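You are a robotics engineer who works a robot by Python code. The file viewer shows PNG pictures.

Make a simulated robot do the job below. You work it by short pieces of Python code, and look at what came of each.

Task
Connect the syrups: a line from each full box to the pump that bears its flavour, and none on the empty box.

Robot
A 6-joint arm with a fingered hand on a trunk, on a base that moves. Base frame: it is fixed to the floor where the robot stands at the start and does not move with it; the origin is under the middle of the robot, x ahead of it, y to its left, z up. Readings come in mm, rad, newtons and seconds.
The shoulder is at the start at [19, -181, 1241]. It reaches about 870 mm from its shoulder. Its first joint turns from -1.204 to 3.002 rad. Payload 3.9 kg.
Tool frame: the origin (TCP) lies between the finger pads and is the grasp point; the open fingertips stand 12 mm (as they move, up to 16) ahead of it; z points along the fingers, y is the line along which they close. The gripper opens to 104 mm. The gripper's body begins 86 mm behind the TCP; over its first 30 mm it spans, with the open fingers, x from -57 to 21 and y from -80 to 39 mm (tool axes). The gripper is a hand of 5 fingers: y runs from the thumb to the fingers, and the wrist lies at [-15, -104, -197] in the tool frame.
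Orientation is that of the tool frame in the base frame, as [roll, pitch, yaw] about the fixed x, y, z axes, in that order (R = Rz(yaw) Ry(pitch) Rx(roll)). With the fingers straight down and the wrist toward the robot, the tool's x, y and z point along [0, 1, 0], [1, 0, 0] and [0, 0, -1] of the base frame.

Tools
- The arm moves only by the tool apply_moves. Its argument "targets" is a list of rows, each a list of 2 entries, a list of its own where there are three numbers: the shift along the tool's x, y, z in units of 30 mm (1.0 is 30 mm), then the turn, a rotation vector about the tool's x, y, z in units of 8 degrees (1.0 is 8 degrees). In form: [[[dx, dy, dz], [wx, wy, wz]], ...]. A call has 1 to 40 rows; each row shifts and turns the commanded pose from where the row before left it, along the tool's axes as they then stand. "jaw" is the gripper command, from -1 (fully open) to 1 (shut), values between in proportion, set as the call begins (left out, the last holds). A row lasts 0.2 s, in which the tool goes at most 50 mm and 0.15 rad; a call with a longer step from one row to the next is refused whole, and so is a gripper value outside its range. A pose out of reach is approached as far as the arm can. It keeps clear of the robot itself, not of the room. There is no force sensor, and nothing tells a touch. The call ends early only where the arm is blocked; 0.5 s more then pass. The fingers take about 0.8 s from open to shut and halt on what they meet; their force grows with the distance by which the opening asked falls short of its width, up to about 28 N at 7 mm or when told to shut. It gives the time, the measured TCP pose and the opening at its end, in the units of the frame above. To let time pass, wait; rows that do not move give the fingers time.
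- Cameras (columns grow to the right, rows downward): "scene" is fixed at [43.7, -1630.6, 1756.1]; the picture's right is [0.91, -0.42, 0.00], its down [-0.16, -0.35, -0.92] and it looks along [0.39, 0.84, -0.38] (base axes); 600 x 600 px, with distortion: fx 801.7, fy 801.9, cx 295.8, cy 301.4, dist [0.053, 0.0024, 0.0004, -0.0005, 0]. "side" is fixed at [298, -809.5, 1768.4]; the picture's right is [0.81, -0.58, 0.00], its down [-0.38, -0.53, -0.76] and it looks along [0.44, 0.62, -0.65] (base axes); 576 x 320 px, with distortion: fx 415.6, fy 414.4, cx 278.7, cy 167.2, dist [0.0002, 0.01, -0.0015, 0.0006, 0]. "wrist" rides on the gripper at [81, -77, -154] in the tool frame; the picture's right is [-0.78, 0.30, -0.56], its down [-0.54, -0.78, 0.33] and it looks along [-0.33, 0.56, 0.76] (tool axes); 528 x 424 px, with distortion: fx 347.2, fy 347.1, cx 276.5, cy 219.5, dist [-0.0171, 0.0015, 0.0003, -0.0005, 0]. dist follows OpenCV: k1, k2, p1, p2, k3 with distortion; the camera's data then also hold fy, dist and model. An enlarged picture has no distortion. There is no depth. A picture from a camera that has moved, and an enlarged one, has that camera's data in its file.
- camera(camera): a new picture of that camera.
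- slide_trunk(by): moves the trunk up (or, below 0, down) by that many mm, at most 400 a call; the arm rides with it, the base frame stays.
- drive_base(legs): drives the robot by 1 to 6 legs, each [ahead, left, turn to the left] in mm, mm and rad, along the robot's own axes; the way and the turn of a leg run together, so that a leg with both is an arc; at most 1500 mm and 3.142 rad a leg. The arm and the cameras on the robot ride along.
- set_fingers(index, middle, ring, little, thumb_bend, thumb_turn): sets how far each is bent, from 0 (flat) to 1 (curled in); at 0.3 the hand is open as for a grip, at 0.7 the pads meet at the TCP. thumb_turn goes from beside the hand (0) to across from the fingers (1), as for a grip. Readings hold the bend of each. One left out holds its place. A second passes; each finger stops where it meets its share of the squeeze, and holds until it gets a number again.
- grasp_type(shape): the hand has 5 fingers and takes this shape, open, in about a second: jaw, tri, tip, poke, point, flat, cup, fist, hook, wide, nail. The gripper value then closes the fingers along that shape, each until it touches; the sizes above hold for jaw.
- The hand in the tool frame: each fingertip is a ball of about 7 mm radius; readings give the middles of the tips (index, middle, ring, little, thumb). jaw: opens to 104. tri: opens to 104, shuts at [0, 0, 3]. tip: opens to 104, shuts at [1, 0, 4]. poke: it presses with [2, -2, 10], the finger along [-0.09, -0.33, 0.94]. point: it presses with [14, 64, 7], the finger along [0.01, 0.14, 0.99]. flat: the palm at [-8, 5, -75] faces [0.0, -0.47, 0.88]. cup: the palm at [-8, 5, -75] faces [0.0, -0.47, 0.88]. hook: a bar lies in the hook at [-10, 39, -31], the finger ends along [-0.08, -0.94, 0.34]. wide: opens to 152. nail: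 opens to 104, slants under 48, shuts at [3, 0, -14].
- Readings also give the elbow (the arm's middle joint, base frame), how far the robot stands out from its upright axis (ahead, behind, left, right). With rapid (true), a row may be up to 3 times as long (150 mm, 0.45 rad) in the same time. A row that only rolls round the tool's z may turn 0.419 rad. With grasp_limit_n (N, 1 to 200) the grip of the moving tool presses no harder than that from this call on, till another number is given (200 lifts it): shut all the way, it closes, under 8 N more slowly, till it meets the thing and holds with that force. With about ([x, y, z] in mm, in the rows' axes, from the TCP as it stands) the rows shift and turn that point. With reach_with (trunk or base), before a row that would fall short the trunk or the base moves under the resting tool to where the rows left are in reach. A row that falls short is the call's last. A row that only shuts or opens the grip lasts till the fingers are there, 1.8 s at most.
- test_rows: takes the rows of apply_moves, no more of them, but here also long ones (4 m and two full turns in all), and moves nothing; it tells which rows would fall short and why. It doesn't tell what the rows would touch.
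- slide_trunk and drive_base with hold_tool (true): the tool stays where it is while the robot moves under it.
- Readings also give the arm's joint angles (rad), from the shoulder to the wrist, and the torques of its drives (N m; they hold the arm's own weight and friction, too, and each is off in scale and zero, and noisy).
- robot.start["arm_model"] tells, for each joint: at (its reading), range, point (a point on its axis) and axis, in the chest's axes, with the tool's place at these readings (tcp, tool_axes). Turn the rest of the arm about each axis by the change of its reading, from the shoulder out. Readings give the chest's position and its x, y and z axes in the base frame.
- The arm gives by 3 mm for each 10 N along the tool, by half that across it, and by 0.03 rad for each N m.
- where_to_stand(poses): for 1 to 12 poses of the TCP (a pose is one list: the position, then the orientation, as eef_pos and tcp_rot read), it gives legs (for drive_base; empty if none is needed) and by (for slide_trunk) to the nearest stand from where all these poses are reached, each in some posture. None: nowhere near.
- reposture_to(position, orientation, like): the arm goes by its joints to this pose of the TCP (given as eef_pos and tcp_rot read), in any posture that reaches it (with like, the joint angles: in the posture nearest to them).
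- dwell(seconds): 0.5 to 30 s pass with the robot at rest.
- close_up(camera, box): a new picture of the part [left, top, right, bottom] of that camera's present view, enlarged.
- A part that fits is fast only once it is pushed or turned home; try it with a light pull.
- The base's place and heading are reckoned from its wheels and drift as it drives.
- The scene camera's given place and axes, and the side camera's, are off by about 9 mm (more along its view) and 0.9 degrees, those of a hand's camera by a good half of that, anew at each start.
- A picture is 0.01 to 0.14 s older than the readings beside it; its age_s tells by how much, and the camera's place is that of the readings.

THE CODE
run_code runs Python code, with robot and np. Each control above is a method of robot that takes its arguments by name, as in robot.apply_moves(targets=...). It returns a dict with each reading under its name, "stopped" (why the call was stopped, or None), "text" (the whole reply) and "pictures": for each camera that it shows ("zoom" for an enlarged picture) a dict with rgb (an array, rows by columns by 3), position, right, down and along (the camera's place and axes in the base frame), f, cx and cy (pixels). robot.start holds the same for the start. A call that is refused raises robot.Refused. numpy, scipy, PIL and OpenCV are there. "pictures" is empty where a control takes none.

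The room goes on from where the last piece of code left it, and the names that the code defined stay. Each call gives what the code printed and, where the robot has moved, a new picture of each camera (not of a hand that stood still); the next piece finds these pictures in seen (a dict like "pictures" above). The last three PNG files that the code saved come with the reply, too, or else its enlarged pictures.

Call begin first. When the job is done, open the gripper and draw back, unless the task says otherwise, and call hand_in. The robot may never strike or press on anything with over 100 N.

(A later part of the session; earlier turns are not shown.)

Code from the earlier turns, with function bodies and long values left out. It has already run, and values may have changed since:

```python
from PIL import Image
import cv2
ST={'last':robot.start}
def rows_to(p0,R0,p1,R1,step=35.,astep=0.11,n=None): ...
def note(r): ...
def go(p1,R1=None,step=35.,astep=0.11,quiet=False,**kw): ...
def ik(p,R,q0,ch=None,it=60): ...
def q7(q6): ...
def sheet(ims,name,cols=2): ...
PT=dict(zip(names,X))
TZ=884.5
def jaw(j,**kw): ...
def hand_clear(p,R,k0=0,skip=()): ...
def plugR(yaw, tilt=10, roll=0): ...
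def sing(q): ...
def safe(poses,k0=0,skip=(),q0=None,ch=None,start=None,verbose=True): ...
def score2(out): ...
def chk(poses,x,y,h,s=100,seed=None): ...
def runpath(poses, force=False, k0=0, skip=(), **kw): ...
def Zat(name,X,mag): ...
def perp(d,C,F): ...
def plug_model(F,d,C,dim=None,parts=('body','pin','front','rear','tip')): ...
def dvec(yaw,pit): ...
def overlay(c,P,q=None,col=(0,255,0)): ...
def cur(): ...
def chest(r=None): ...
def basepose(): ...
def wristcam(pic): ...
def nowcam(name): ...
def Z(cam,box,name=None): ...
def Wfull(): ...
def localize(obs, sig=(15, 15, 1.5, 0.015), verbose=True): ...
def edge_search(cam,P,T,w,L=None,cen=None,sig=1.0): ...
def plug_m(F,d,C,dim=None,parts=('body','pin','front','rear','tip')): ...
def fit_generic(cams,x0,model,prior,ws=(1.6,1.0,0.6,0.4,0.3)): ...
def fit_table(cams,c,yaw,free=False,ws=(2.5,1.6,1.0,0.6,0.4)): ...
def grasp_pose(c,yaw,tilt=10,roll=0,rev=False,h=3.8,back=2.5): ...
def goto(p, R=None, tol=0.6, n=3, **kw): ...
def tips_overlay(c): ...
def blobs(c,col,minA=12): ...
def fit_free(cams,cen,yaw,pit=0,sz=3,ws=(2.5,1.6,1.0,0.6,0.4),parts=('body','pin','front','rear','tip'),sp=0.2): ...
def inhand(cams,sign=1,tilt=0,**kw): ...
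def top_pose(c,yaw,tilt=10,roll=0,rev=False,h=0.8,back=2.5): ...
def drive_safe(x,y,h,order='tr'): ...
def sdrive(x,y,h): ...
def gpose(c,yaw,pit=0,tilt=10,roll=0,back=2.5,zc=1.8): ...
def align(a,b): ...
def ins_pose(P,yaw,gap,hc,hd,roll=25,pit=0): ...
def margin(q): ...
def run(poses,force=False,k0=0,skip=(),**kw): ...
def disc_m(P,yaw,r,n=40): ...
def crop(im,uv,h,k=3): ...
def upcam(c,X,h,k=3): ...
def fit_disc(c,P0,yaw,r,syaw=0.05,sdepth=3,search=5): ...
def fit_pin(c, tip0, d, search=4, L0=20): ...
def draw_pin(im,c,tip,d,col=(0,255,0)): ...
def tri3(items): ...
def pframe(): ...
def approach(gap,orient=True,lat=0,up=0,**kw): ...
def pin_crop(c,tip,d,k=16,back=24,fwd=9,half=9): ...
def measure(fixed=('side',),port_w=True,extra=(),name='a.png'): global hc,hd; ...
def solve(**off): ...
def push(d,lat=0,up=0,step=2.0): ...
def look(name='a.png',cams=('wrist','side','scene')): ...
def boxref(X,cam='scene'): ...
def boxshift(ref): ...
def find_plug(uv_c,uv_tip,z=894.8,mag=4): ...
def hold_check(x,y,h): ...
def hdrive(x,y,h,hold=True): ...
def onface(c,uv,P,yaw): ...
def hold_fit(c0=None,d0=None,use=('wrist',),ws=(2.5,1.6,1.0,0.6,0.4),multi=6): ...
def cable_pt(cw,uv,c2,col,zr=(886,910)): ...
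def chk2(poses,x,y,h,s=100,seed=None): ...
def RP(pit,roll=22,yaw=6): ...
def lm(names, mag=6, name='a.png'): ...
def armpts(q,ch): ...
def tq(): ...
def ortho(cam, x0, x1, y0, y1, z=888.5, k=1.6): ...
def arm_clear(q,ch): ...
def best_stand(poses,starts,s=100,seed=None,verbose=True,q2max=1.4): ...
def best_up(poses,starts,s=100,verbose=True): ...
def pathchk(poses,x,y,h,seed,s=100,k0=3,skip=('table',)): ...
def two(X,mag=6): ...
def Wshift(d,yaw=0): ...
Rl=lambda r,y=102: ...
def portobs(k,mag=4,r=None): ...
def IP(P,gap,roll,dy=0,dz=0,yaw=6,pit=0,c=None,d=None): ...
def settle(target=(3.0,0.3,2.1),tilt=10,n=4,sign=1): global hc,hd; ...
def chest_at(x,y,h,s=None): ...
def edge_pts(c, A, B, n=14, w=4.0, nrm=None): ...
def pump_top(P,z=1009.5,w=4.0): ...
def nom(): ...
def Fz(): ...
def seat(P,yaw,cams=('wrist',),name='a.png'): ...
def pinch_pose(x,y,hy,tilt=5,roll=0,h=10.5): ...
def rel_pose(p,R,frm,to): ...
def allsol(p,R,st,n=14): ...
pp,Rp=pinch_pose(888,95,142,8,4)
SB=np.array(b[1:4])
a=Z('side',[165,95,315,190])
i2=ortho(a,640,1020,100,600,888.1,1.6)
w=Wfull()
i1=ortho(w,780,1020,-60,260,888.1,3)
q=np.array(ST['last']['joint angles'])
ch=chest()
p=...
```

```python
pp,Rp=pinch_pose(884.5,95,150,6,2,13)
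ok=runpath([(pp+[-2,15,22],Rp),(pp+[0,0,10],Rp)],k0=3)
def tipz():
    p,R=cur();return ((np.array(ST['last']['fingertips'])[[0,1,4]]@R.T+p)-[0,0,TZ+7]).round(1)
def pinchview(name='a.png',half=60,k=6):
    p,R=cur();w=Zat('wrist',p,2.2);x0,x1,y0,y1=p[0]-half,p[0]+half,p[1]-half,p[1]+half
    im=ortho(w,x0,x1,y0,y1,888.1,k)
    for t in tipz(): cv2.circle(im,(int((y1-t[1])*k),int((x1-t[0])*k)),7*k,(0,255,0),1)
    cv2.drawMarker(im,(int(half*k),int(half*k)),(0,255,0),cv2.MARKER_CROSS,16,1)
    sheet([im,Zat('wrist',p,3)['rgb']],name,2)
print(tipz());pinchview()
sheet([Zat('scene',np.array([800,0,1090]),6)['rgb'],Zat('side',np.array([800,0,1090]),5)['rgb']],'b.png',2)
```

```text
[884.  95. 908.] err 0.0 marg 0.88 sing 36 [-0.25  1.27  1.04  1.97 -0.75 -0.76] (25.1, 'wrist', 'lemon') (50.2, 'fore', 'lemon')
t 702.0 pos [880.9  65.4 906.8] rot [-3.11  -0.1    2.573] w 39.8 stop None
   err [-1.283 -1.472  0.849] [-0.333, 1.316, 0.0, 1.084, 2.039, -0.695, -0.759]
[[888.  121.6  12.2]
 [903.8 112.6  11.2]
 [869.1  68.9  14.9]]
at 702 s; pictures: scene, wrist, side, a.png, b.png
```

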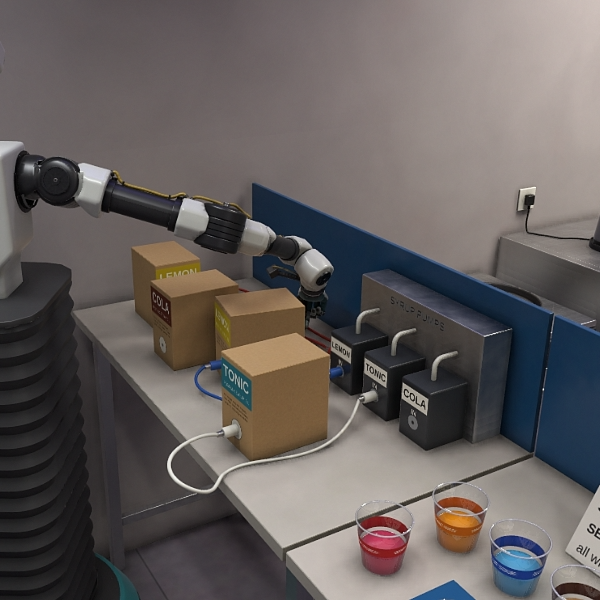

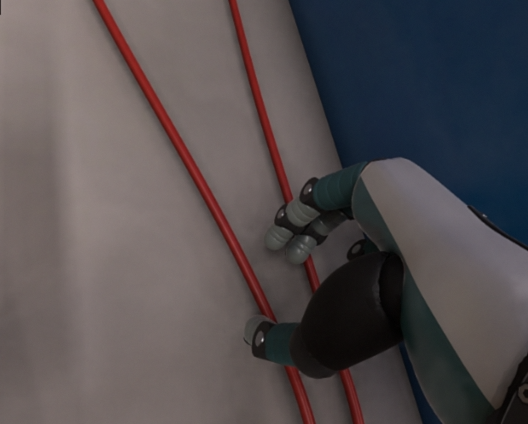

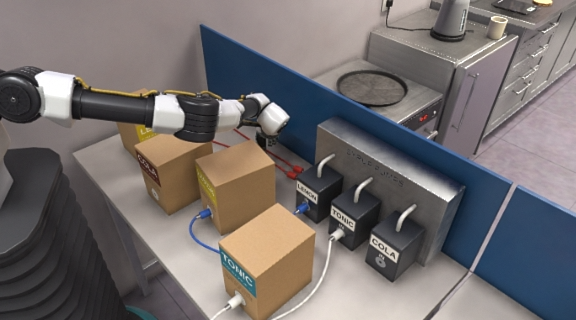

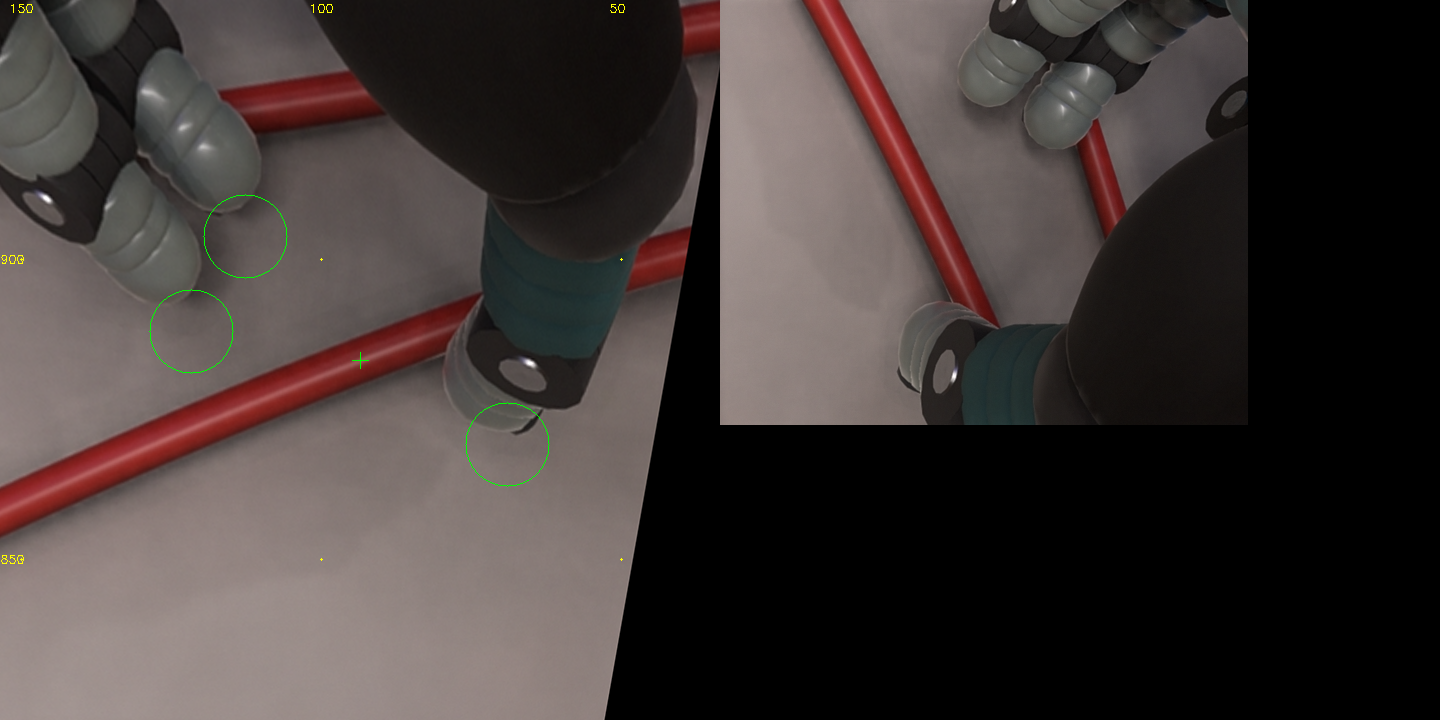

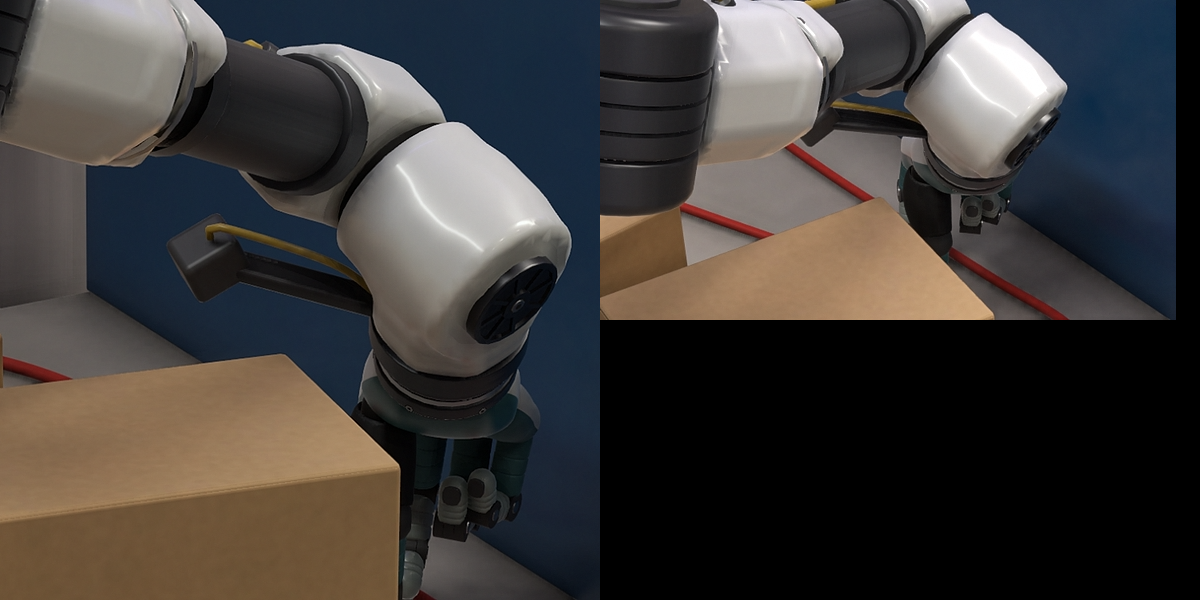

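```python
goto(pp+[0,0,3.5],Rp,step=3,n=1);tau0=np.array(ST['last']['joint torques']);print(tipz()[:,2])
ft0=np.array(ST['last']['fingertips'])
for k in range(6):
    p,R=cur();go(np.array([pp[0],pp[1],p[2]-1.1]),Rp,step=1.5,quiet=True);tq();print(cur()[0].round(1),tipz()[:,2])
    t=np.array(ST['last']['joint torques'])-tau0
    if tipz()[:,2].min()<-1.0 or np.abs(np.array(ST['last']['fingertips'])-ft0)[[0,1,4]].max()>0.8:break
pinchview()
```

```text
goto 1 at [884.7  94.4 900.6] err [ 0.2 -0.6 -0.4] [ 0.3 -0.  -0.1] w 39.8 None
[4.6 3.4 7.2]
   tau-tau0 [-0.18 -0.38  0.16 -0.18 -0.02 -0.02  0.1 ] [9.5, 26.8, 4.8] [-8.6, 27.0, 4.0] [-0.5, -28.3, 2.8]
[884.5  95.5 901.1] [4.8 3.7 7.9]
   tau-tau0 [-0.77  0.09 -0.02 -0.03  0.16  0.12  0.  ] [9.5, 26.8, 4.8] [-8.6, 27.0, 4.0] [-0.5, -28.3, 2.8]
[884.6  95.  898.8] [2.7 1.6 5.4]
   tau-tau0 [-0.93 -0.42 -0.07  0.41 -0.05  0.15  0.1 ] [9.5, 26.8, 4.8] [-8.6, 27.0, 4.0] [-0.5, -28.3, 2.8]
[883.8  96.7 897.2] [ 0.8 -0.2  4.1]
   tau-tau0 [ 0.07 -0.08  0.02  0.22  0.    0.04  0.09] [9.5, 26.8, 4.8] [-8.6, 27.0, 4.0] [-0.5, -28.3, 2.8]
[884.7  94.5 897.3] [ 1.2 -0.   4. ]
   tau-tau0 [-0.67  0.64  0.09  0.37 -0.01  0.14  0.12] [9.5, 26.8, 4.8] [-8.6, 27.0, 4.0] [-0.5, -28.3, 2.8]
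[885.8  95.4 895.3] [-0.8 -1.9  1.9]
at 706 s; pictures: scene, wrist, side, a.png
```

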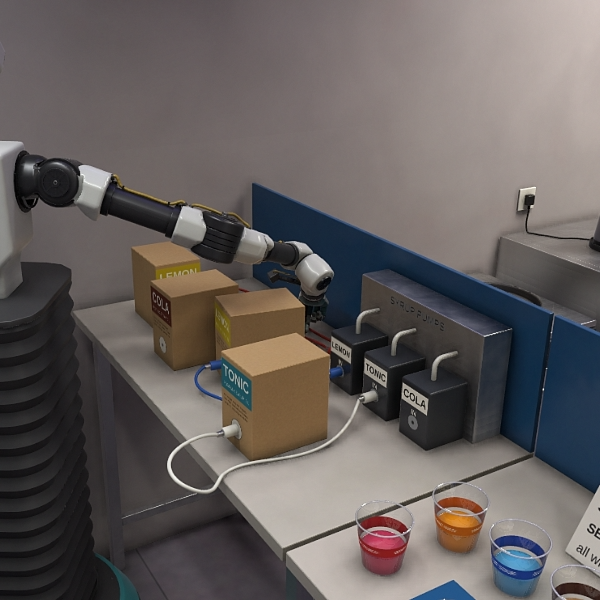

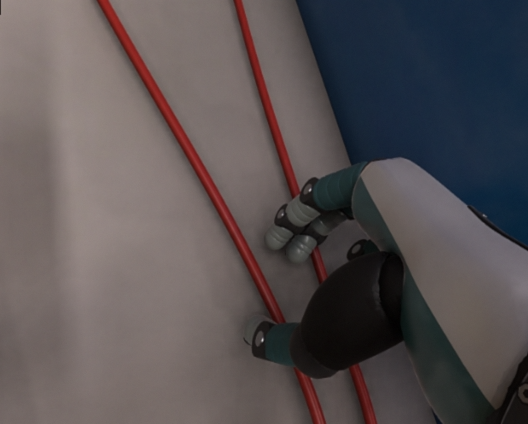

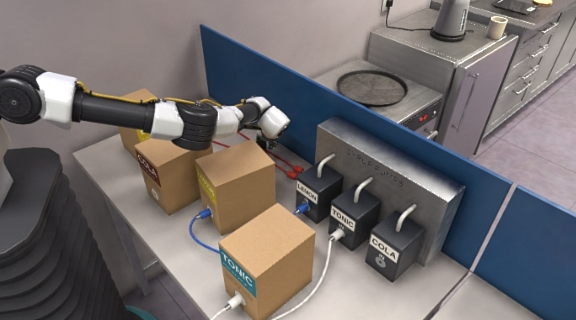

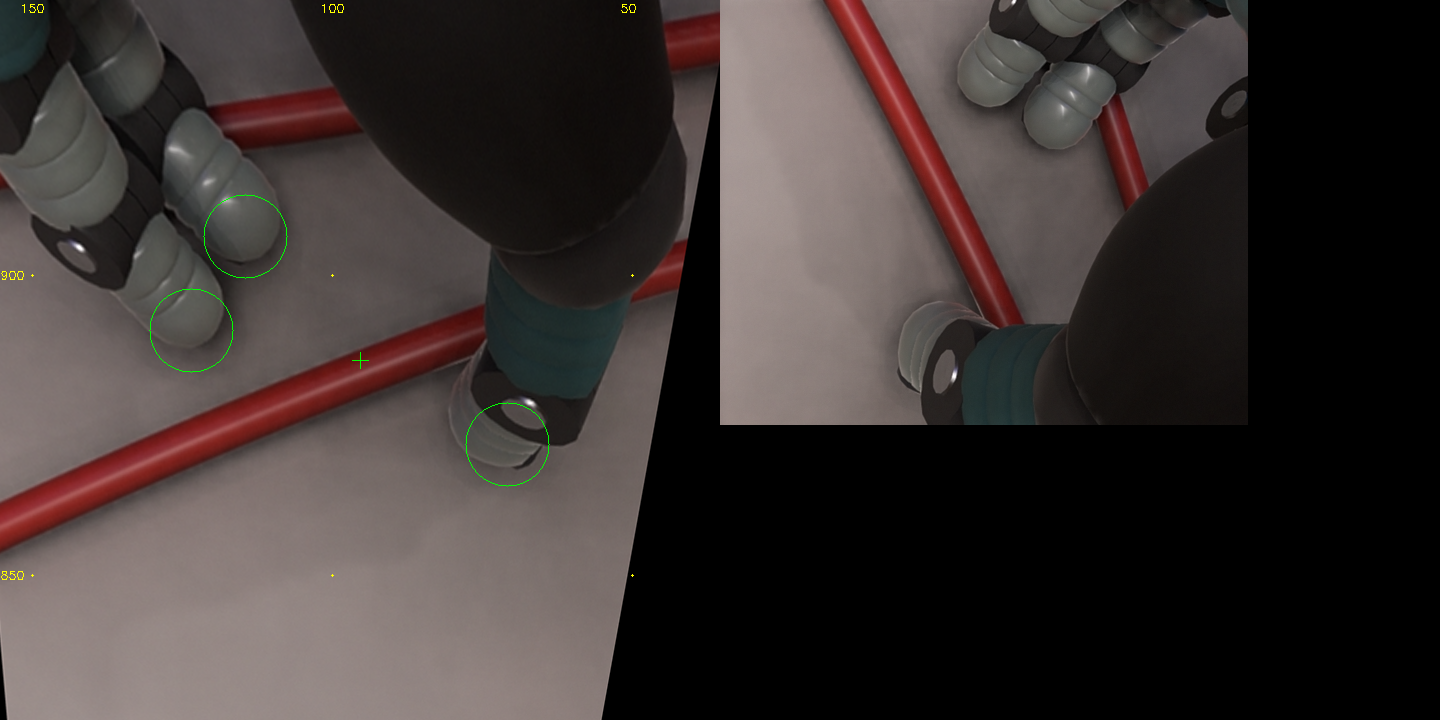

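```python
for k in range(3):
    p,R=cur();go(np.array([pp[0],pp[1],p[2]-0.9]),Rp,step=1.5,quiet=True);tq();print(cur()[0].round(1),tipz()[:,2])
    t=np.array(ST['last']['joint torques'])-tau0
    if tipz()[:,2].min()<-3.3 or np.abs(np.array(ST['last']['fingertips'])-ft0)[[0,1,4]].max()>0.8 or np.hypot(t[4],t[5])>0.4:break
jaw(1.0,grasp_limit_n=12);tq();print(tipz())
pinchview()
```

```text
tau-tau0 [-1.04  0.06  0.09  0.56  0.15  0.06  0.02] [9.5, 26.8, 4.8] [-8.6, 27.0, 4.0] [-0.5, -28.3, 2.8]
[884.6  93.2 896.3] [-0.1 -1.1  3.2]
   tau-tau0 [-1.66 -2.05 -0.01  0.38  0.25 -0.28  0.04] [9.5, 26.8, 4.8] [-9.0, 25.6, 3.5] [-0.5, -28.3, 2.8]
[883.7  96.4 894.6] [-1.4 -2.   1.1]
jaw 1.0 w 0.1 [0.67, 0.71, 0.95, 0.96, 0.69, 1.0] [[9.6, 6.7, 6.3], [-7.9, 3.5, 4.1], [-25.5, -8.2, -56.5], [-36.7, -8.6, -62.7], [-0.8, -13.3, 3.5]]
   tau-tau0 [-0.88 -2.01  0.2   0.16 -0.06  0.03 -0.07] [9.6, 6.7, 6.3] [-7.9, 3.5, 4.1] [-0.8, -13.3, 3.5]
[[877.2 106.   -0.5]
 [890.9  94.4  -0.1]
 [876.5  83.4   1.8]]
at 709 s; pictures: scene, wrist, side, a.png
```

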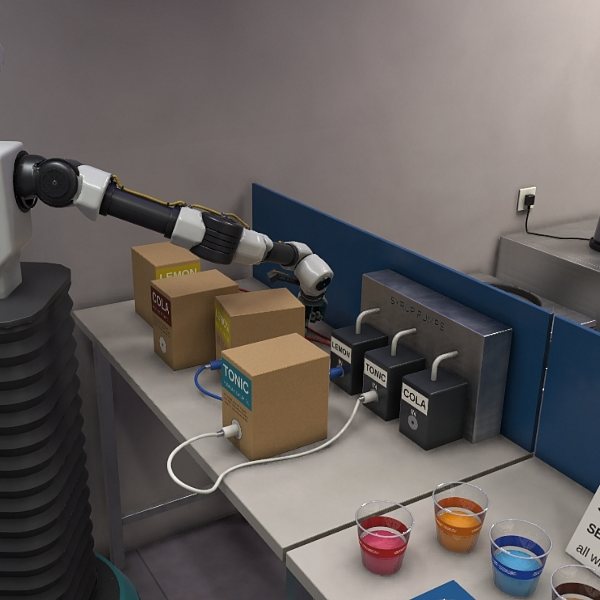

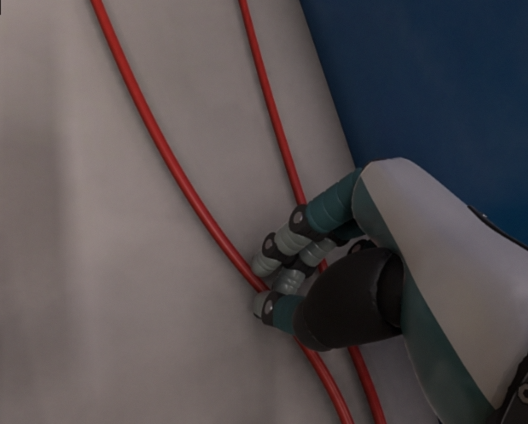

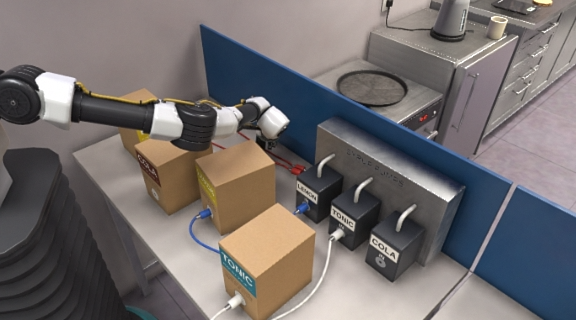

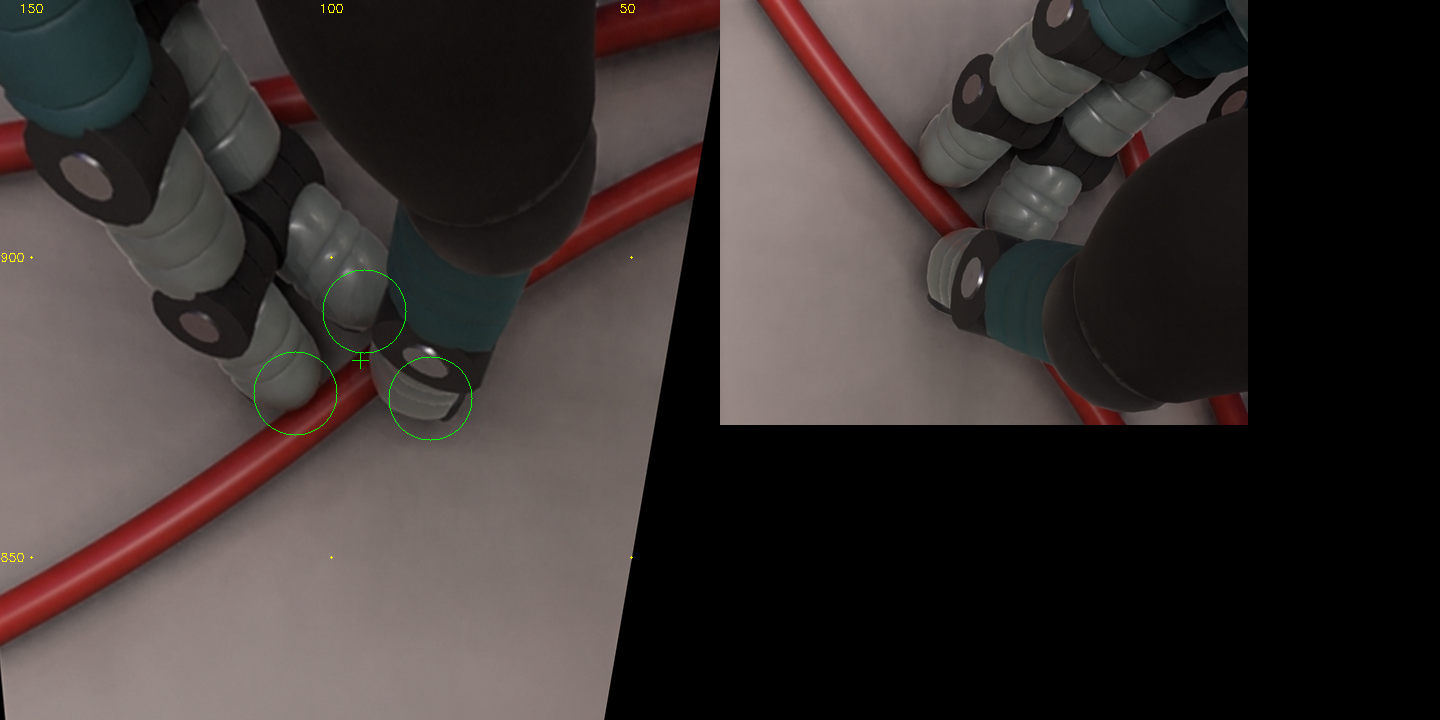

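```python
p,R=cur()
go(p+[0,2,10],Rp,step=3,quiet=True);tq()
ok=runpath([(np.array([880,125,918.]),Rp)],k0=3)
tq()
sheet([Zat('wrist',cur()[0],3)['rgb'],Zat('side',np.array([915,20,895]),5)['rgb']],'a.png',2)
```

```text
tau-tau0 [ 0.23 -0.56 -0.12 -0.4   0.02  0.    0.03] [7.5, 0.1, 2.6] [-8.9, 1.6, 4.1] [0.0, -2.9, 0.5]
[880. 125. 918.] err 0.0 marg 0.89 sing 38 [-0.26  1.28  1.14  1.87 -0.72 -0.62] (25.4, 'wrist', 'lemon') (56.1, 'fore', 'lemon')
t 711.4 pos [878.5  98.6 915.6] rot [-3.111 -0.102  2.57 ] w 0.1 stop None
   err [-0.464  1.61  -0.851] [-0.311, 1.312, 0.0, 1.176, 1.906, -0.67, -0.597]
   tau-tau0 [ 0.65 -0.82  0.12 -0.36  0.05  0.05  0.01] [7.5, 0.1, 2.6] [-8.9, 1.6, 4.1] [0.0, -2.9, 0.5]
at 711 s; pictures: scene, wrist, side, a.png
```

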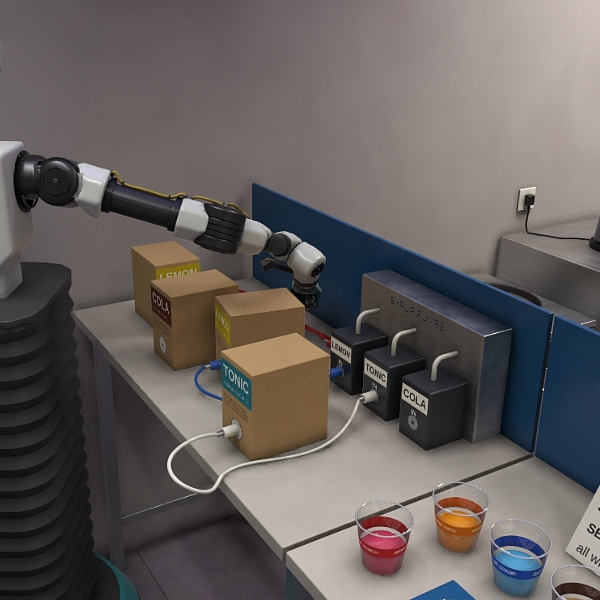

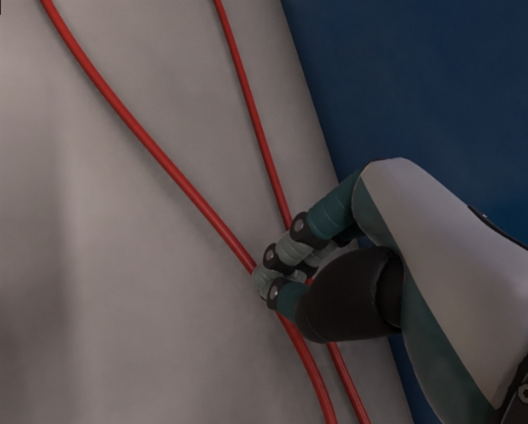

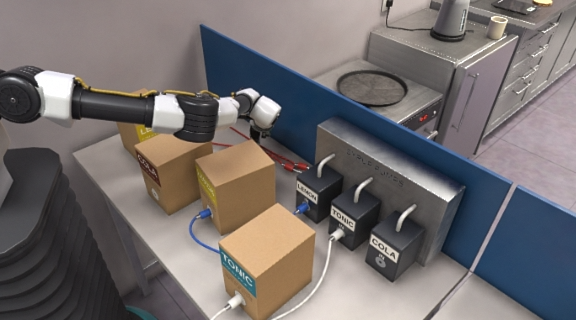

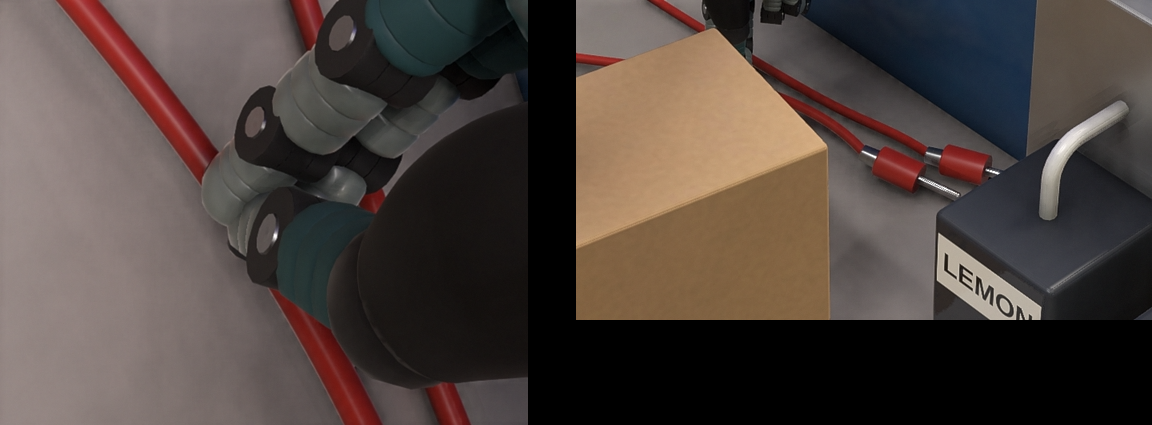

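```python
ok=runpath([(np.array([870,185,955.]),Rp)],k0=3)
tq()
sheet([Zat('wrist',cur()[0],3)['rgb'],Zat('side',np.array([900,90,905]),4)['rgb'],Zat('scene',cur()[0],6)['rgb']],'a.png',3)
```

```text
[870. 185. 955.] err 0.0 marg 0.88 sing 36 [-0.22  1.31  1.33  1.66 -0.72 -0.31] (38.6, 'wrist', 'lemon') (75.2, 'fore', 'lemon')
t 712.6 pos [872.3 154.3 952.5] rot [-3.113 -0.105  2.579] w 0.1 stop None
   err [ 1.189 -2.971 -0.951] [-0.278, 1.349, 0.0, 1.349, 1.709, -0.674, -0.314]
   tau-tau0 [ 0.85 -0.44  0.06  0.29 -0.08  0.37  0.  ] [7.5, 0.1, 2.6] [-8.9, 1.6, 4.1] [0.0, -2.9, 0.5]
at 713 s; pictures: scene, wrist, side, a.png
```

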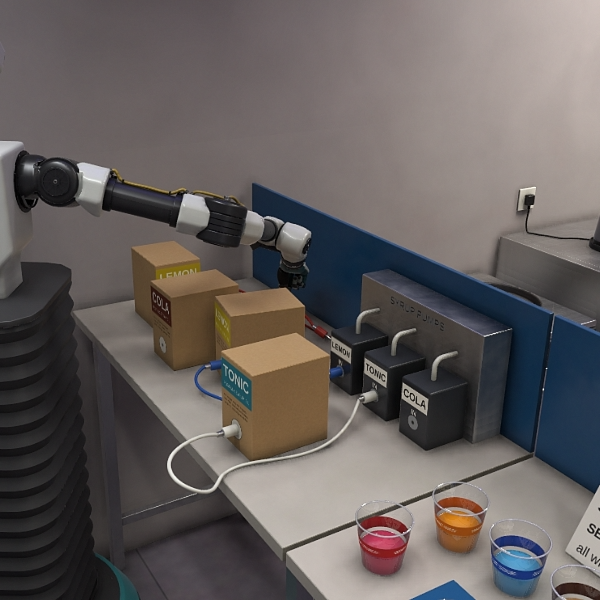

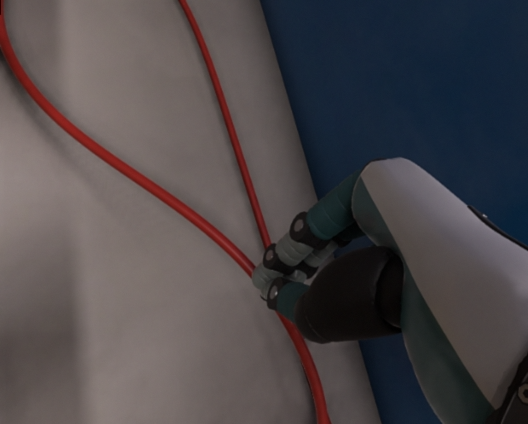

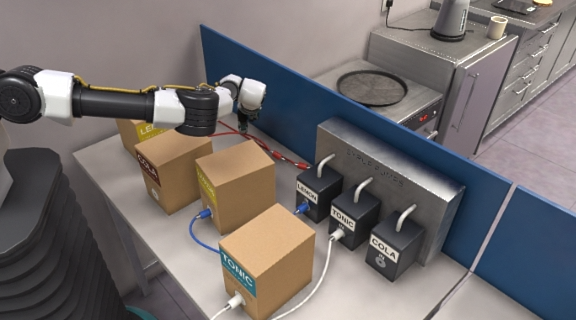

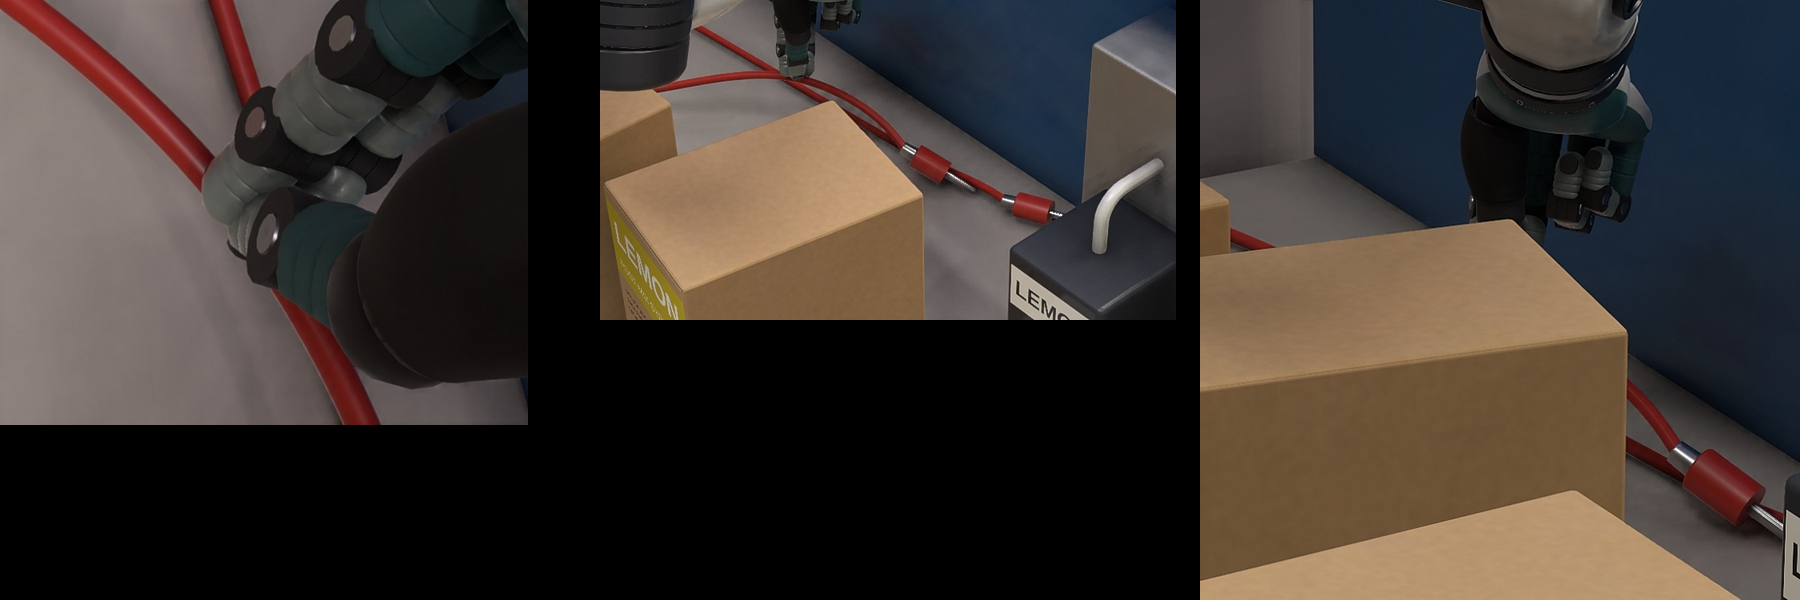

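```python
for hy in (185,195,205):
    Rl=plugR(hy,5,2)
    poses=[(np.array([770,-555,1090.]),Rl),(np.array([740,-562,980.]),Rl),(np.array([700,-570,925.]),Rl),(np.array([650,-580,897.]),Rl)]
    print(hy,[hand_clear(p,R,3,('table',)) for p,R in poses])
    b=best_stand(poses,[(100,-650,1.0),(50,-500,0.6),(100,-750,1.3)],seed=q7([0.3,0.9,1.3,1.4,-1.2,-0.7]))
```

```text
185 [(121.0, 'pipR', 'pC'), (88.3, 'thumb', 'cups'), (72.9, 'neck', 'cups'), (48.3, 'neck', 'cups')]
  score 1.30 stand (100,-650,1.00) [[1.3, 64.3, -591.6, 1.0], [1.3, 150.0, -700.0, 1.0]]
       [ 0.44  1.08  1.42  1.5  -1.54 -0.69] (178.5, 'up', 'cups') 55
       [ 0.17  1.03  1.46  1.5  -1.29 -0.76] (148.7, 'el', 'cups') 63
       [-0.02  1.01  1.56  1.48 -1.13 -0.75] (122.2, 'el', 'cups') 68
       [-0.24  1.05  1.73  1.46 -0.95 -0.66] (107.8, 'fore', 'cups') 66
195 [(122.8, 'pipL', 'pC'), (89.1, 'thumb', 'cups'), (77.1, 'thbase', 'cups'), (53.2, 'neck2', 'cups')]
  score 1.30 stand (150,-650,1.00) [[1.3, 150.0, -600.0, 0.9], [1.3, 155.6, -777.8, 1.2]]
       [ 0.28  1.19  1.6   1.68 -1.47 -0.73] (195.4, 'up', 'cups') 48
       [ 0.04  1.1   1.63  1.6  -1.26 -0.81] (157.4, 'up', 'cups') 58
       [-0.13  1.06  1.72  1.54 -1.12 -0.81] (130.4, 'el', 'cups') 63
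       [-0.32  1.07  1.86  1.48 -0.96 -0.73] (110.3, 'fore', 'cups') 60
205 [(125.6, 'pipL', 'pC'), (91.1, 'thumb', 'cups'), (78.7, 'thbase', 'cups'), (58.9, 'neck2', 'cups')]
  score 1.30 stand (150,-650,1.00) [[1.3, 133.3, -716.7, 1.1], [0.6, 95.7, -674.5, 0.8]]
       [ 0.41  1.08  1.51  1.63 -1.67 -0.89] (175.3, 'up', 'cups') 58
       [ 0.15  1.02  1.55  1.58 -1.45 -0.99] (139.1, 'up', 'cups') 65
       [-0.03  0.99  1.64  1.54 -1.3  -0.99] (118.7, 'el', 'cups') 69
       [-0.22  1.01  1.8   1.52 -1.14 -0.93] (111.9, 'el', 'cups') 67
at 713 s; pictures: none, as the robot has not moved
```

```python
Ra=plugR(146,6,2)
path=[(np.array([858,250,1000.]),Ra),(np.array([845,310,1070.]),Ra),(np.array([825,330,1170.]),Ra),(np.array([800,335,1270.]),Ra)]
ok=runpath(path,k0=3,step=20) if False else None
safe(path,3)
```

```text
[ 858.  250. 1000.] err 0.0 marg 0.93 sing 35 [-0.06  1.23  1.48  1.31 -0.87  0.05] (53.9, 'mcpL', 'part') (95.7, 'el', 'lemon')
[ 845.  310. 1070.] err 0.0 marg 0.81 sing 43 [ 0.25  1.09  1.55  1.11 -1.2   0.14] (60.7, 'mcpL', 'part') (75.8, 'up', 'lemon')
[ 825.  330. 1170.] err 0.0 marg 0.54 sing 48 [ 0.48  1.09  1.65  1.09 -1.46  0.23] (69.2, 'mcpL', 'part') (81.1, 'up', 'lemon')
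[ 800.  335. 1270.] err 0.0 marg 0.20 sing 48 [ 0.79  1.    1.69  1.03 -1.8   0.27] (98.7, 'pipL', 'part') (98.2, 'up', 'lemon')
at 713 s; pictures: none, as the robot has not moved
```

```python
def runslow(poses,step=15,astep=0.06,k0=3,skip=('table',),force=False):
    import io,contextlib
    buf=io.StringIO()
    with contextlib.redirect_stdout(buf): ok=safe(poses,k0,skip)
    if not ok and not force: print(buf.getvalue(),'NOT RUN');return False
    p0,Ra=cur();rows=[]
    for p1,R1 in poses: rows+=rows_to(p0,Ra,np.array(p1,float),R1,step,astep);p0,Ra=np.array(p1,float),R1
    for i in range(0,len(rows),40):
        r=note(robot.apply_moves(targets=rows[i:i+40]))
        if r['stopped']:break
    e=cur()[0]-np.array(poses[-1][0]);print('at',cur()[0].round(1),'err',e.round(1),'w',r['grip_width'],r['joint angles'],r['stopped'])
    return not r['stopped'] and np.linalg.norm(e)<8
ok=runslow(path,18)
sheet([Zat('scene',cur()[0]-[0,0,150],2.5)['rgb'],Zat('side',cur()[0]-[0,0,200],1.8)['rgb']],'a.png',2)
```

```text
at [ 800.9  339.4 1271.9] err [0.9 4.4 1.9] w 0.1 [0.834, 0.967, 0.0, 1.667, 1.004, -1.843, 0.251] None
at 718 s; pictures: scene, wrist, side, a.png
```

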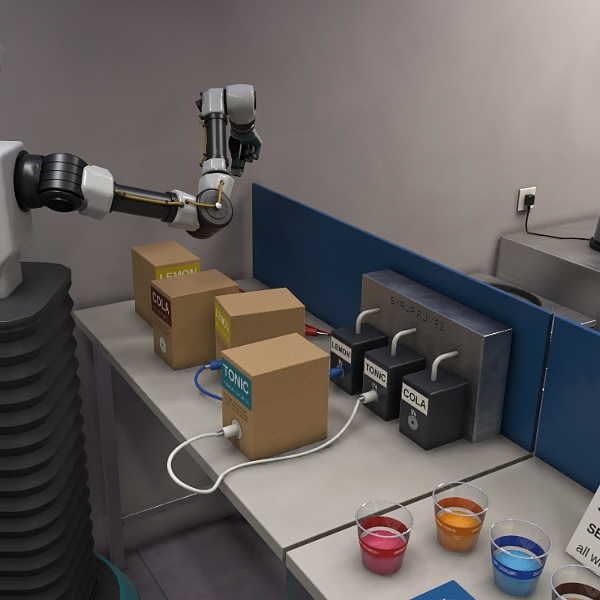

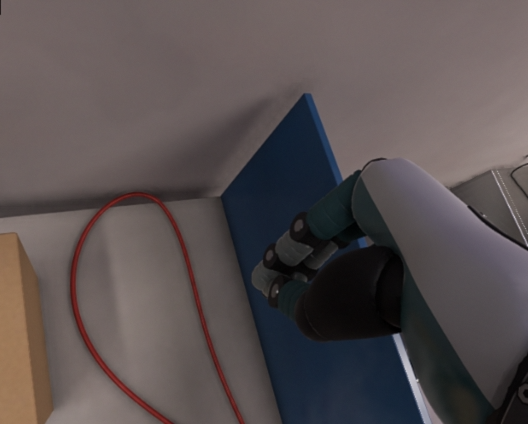

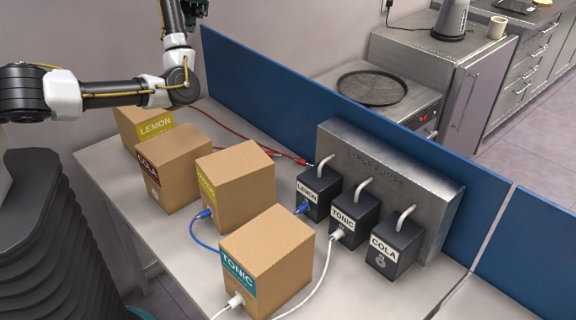

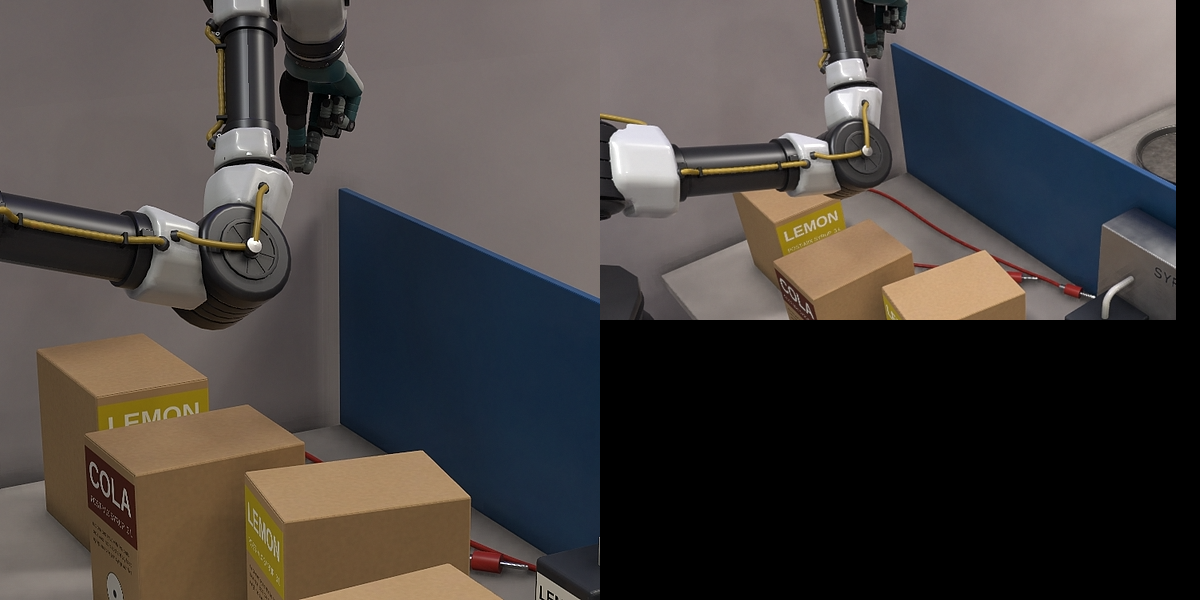

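```python
jaw(0.25)
ok=runslow([(np.array([825,330,1170.]),Ra),(np.array([845,300,1070.]),Ra),(np.array([850,230,1000.]),Ra),(np.array([860,185,965.]),Ra)],30,0.1)
w=Wfull();a=Z('side',[200,105,330,185])
sheet([ortho(w,720,1020,-60,330,890,2.2),ortho(a,720,1020,-60,330,890,2.2)],'a.png',2)
Image.fromarray(Zat('side',np.array([915,50,895]),6)['rgb']).resize((1152,640),Image.LANCZOS).save('b.png')
```

```text
jaw 0.25 w 36.0 [0.55, 0.55, 0.95, 0.96, 0.57, 1.0] [[9.7, 27.3, 4.3], [-8.9, 25.9, 3.5], [-24.6, -6.9, -56.0], [-36.9, -7.4, -62.1], [1.2, -27.6, 3.6]]
[ 825.  330. 1170.] err 0.0 marg 0.24 sing 48 [ 0.47  1.1   1.65  1.1  -1.46  0.23] (90.2, 'pipL', 'part') (95.2, 'up', 'lemon')
[ 845.  300. 1070.] err 0.0 marg 0.61 sing 43 [ 0.18  1.16  1.57  1.18 -1.13  0.16] (67.3, 'mcpL', 'part') (91.5, 'up', 'lemon')
[ 850.  230. 1000.] err 0.5 marg 0.67 sing 0 [-0.48  1.59  1.55  1.66 -0.47  0.09] (67.7, 'mcpL', 'part') (104.4, 'up', 'lemon')
[860. 185. 965.] err 1.5 marg 0.38 sing 0 [-0.61  1.62  1.43  2.01 -0.38 -0.25] (64.4, 'mcpL', 'part') (108.3, 'fore', 'cola')
 NOT RUN
at 719 s; pictures: scene, wrist, side, a.png, b.png
```

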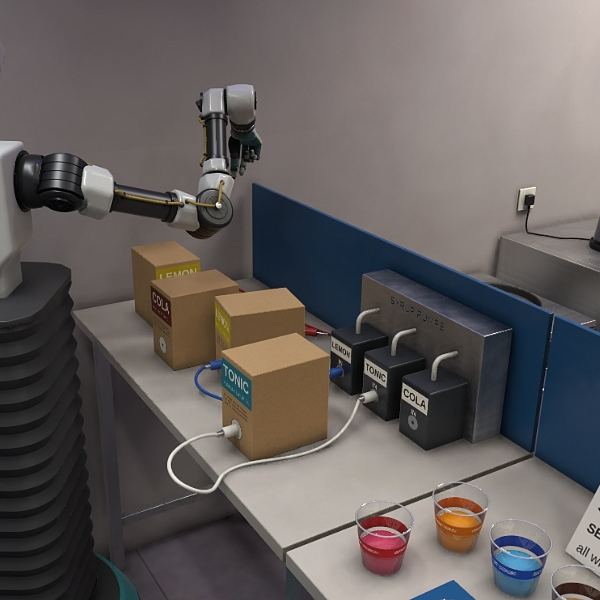

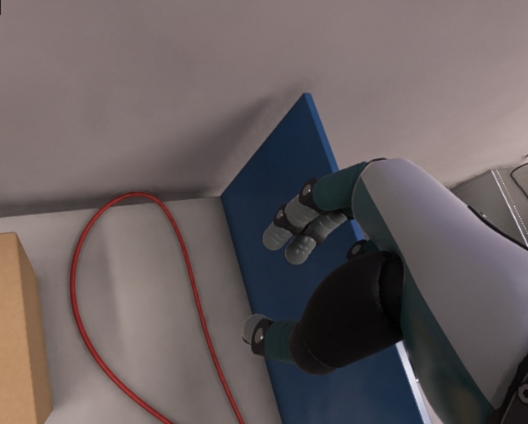

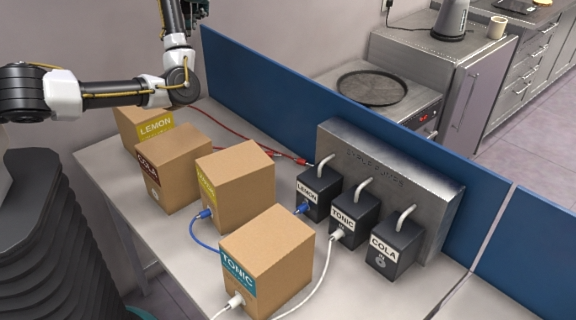

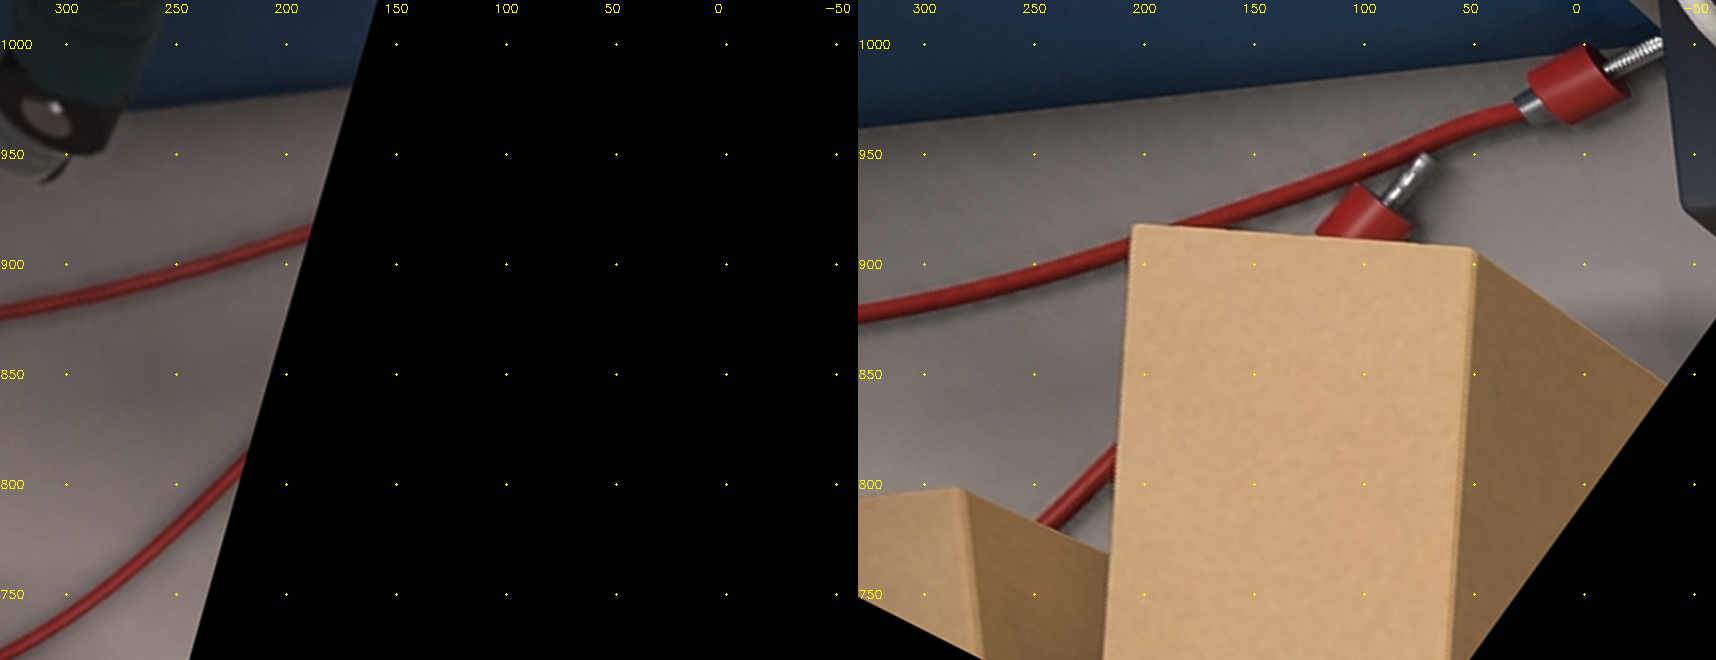

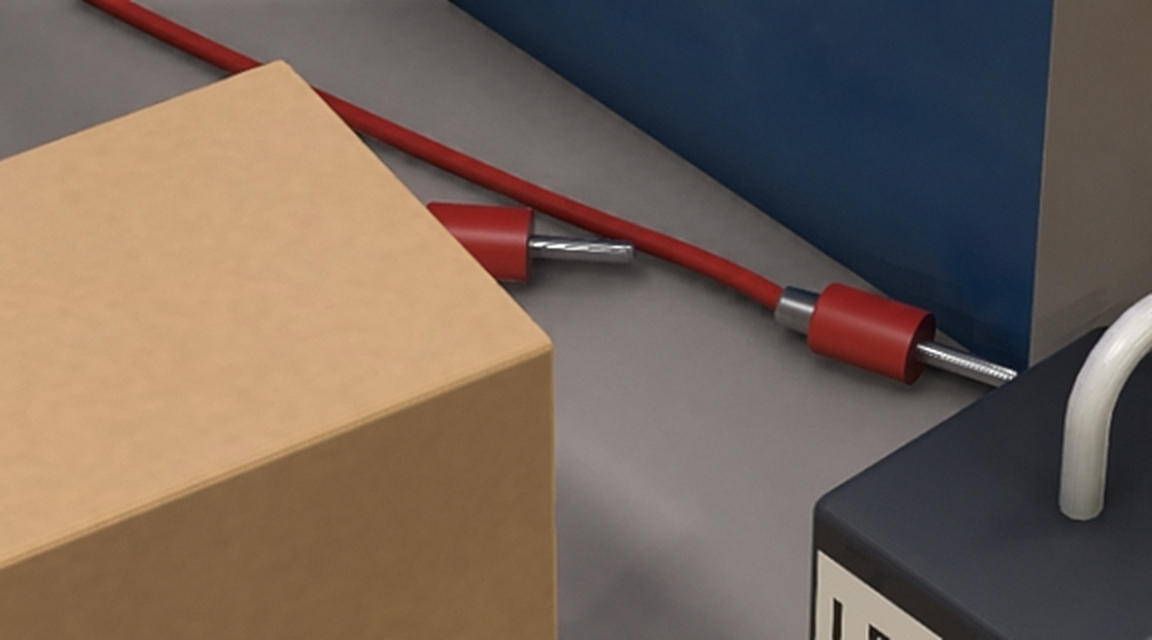

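```python
b=Zat('side',np.array([915,90,895]),6)
c1,y1,o1=fit_table([b],[910,98,894.8],-38);c2,y2,o2=fit_table([Zat('side',np.array([978,0,895]),6)],[977,0,894.8],-62)
sheet(o1+o2,'a.png',2)
pg,Rg=grasp_pose(c1,y1,6,5,True,3.0);print(pg,hand_clear(pg,Rg,3,('table',)))
Ra=plugR(142,8,4)
path=[(np.array([825,330,1170.]),Ra),(np.array([850,310,1075.]),Ra),(np.array([868,245,1000.]),Ra),(np.array([885,175,955.]),Rg),(np.array([900,125,928.]),Rg),(pg+[0,0,15],Rg),(pg,Rg)]
safe(path,3,('table',))
```

```text
centre [911.9  95.1 895. ] yaw -41.3 pitch -0.2 dims [10.3 29.5  3.1 29.7] inl [0.64]
centre [977.9  -1.8 894.9] yaw -64.5 pitch 0.0 dims [10.3 29.5  3.1 29.7] inl [0.86]
[911.864  95.096 897.8  ] (22.9, 'mcpL', 'part')
[ 825.  330. 1170.] err 0.0 marg 0.23 sing 50 [ 0.51  1.07  1.63  1.07 -1.52  0.3 ] (89.2, 'pipL', 'part') (91.2, 'up', 'lemon')
[ 850.  310. 1075.] err 0.0 marg 0.54 sing 50 [ 0.32  1.06  1.51  1.08 -1.27  0.19] (59.8, 'mcpL', 'part') (72.2, 'up', 'lemon')
[ 868.  245. 1000.] err 0.0 marg 0.80 sing 45 [ 0.02  1.19  1.41  1.3  -0.95  0.07] (48.7, 'mcpL', 'part') (77.0, 'up', 'lemon')
[885. 175. 955.] err 0.0 marg 0.95 sing 37 [-0.21  1.28  1.32  1.46 -0.74 -0.02] (41.2, 'mcpL', 'part') (91.5, 'el', 'lemon')
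[900. 125. 928.] err 0.0 marg 0.93 sing 37 [-0.2   1.26  1.15  1.62 -0.73 -0.27] (31.5, 'mcpL', 'part') (71.9, 'fore', 'lemon')
[912.  95. 913.] err 0.0 marg 0.94 sing 36 [-0.1   1.2   0.98  1.66 -0.8  -0.46] (22.9, 'mcpL', 'part') (54.5, 'fore', 'lemon')
[912.  95. 898.] err 0.0 marg 0.88 sing 36 [-0.02  1.15  0.91  1.61 -0.83 -0.51] (22.9, 'mcpL', 'part') (43.2, 'fore', 'lemon')
at 719 s; pictures: a.png
```

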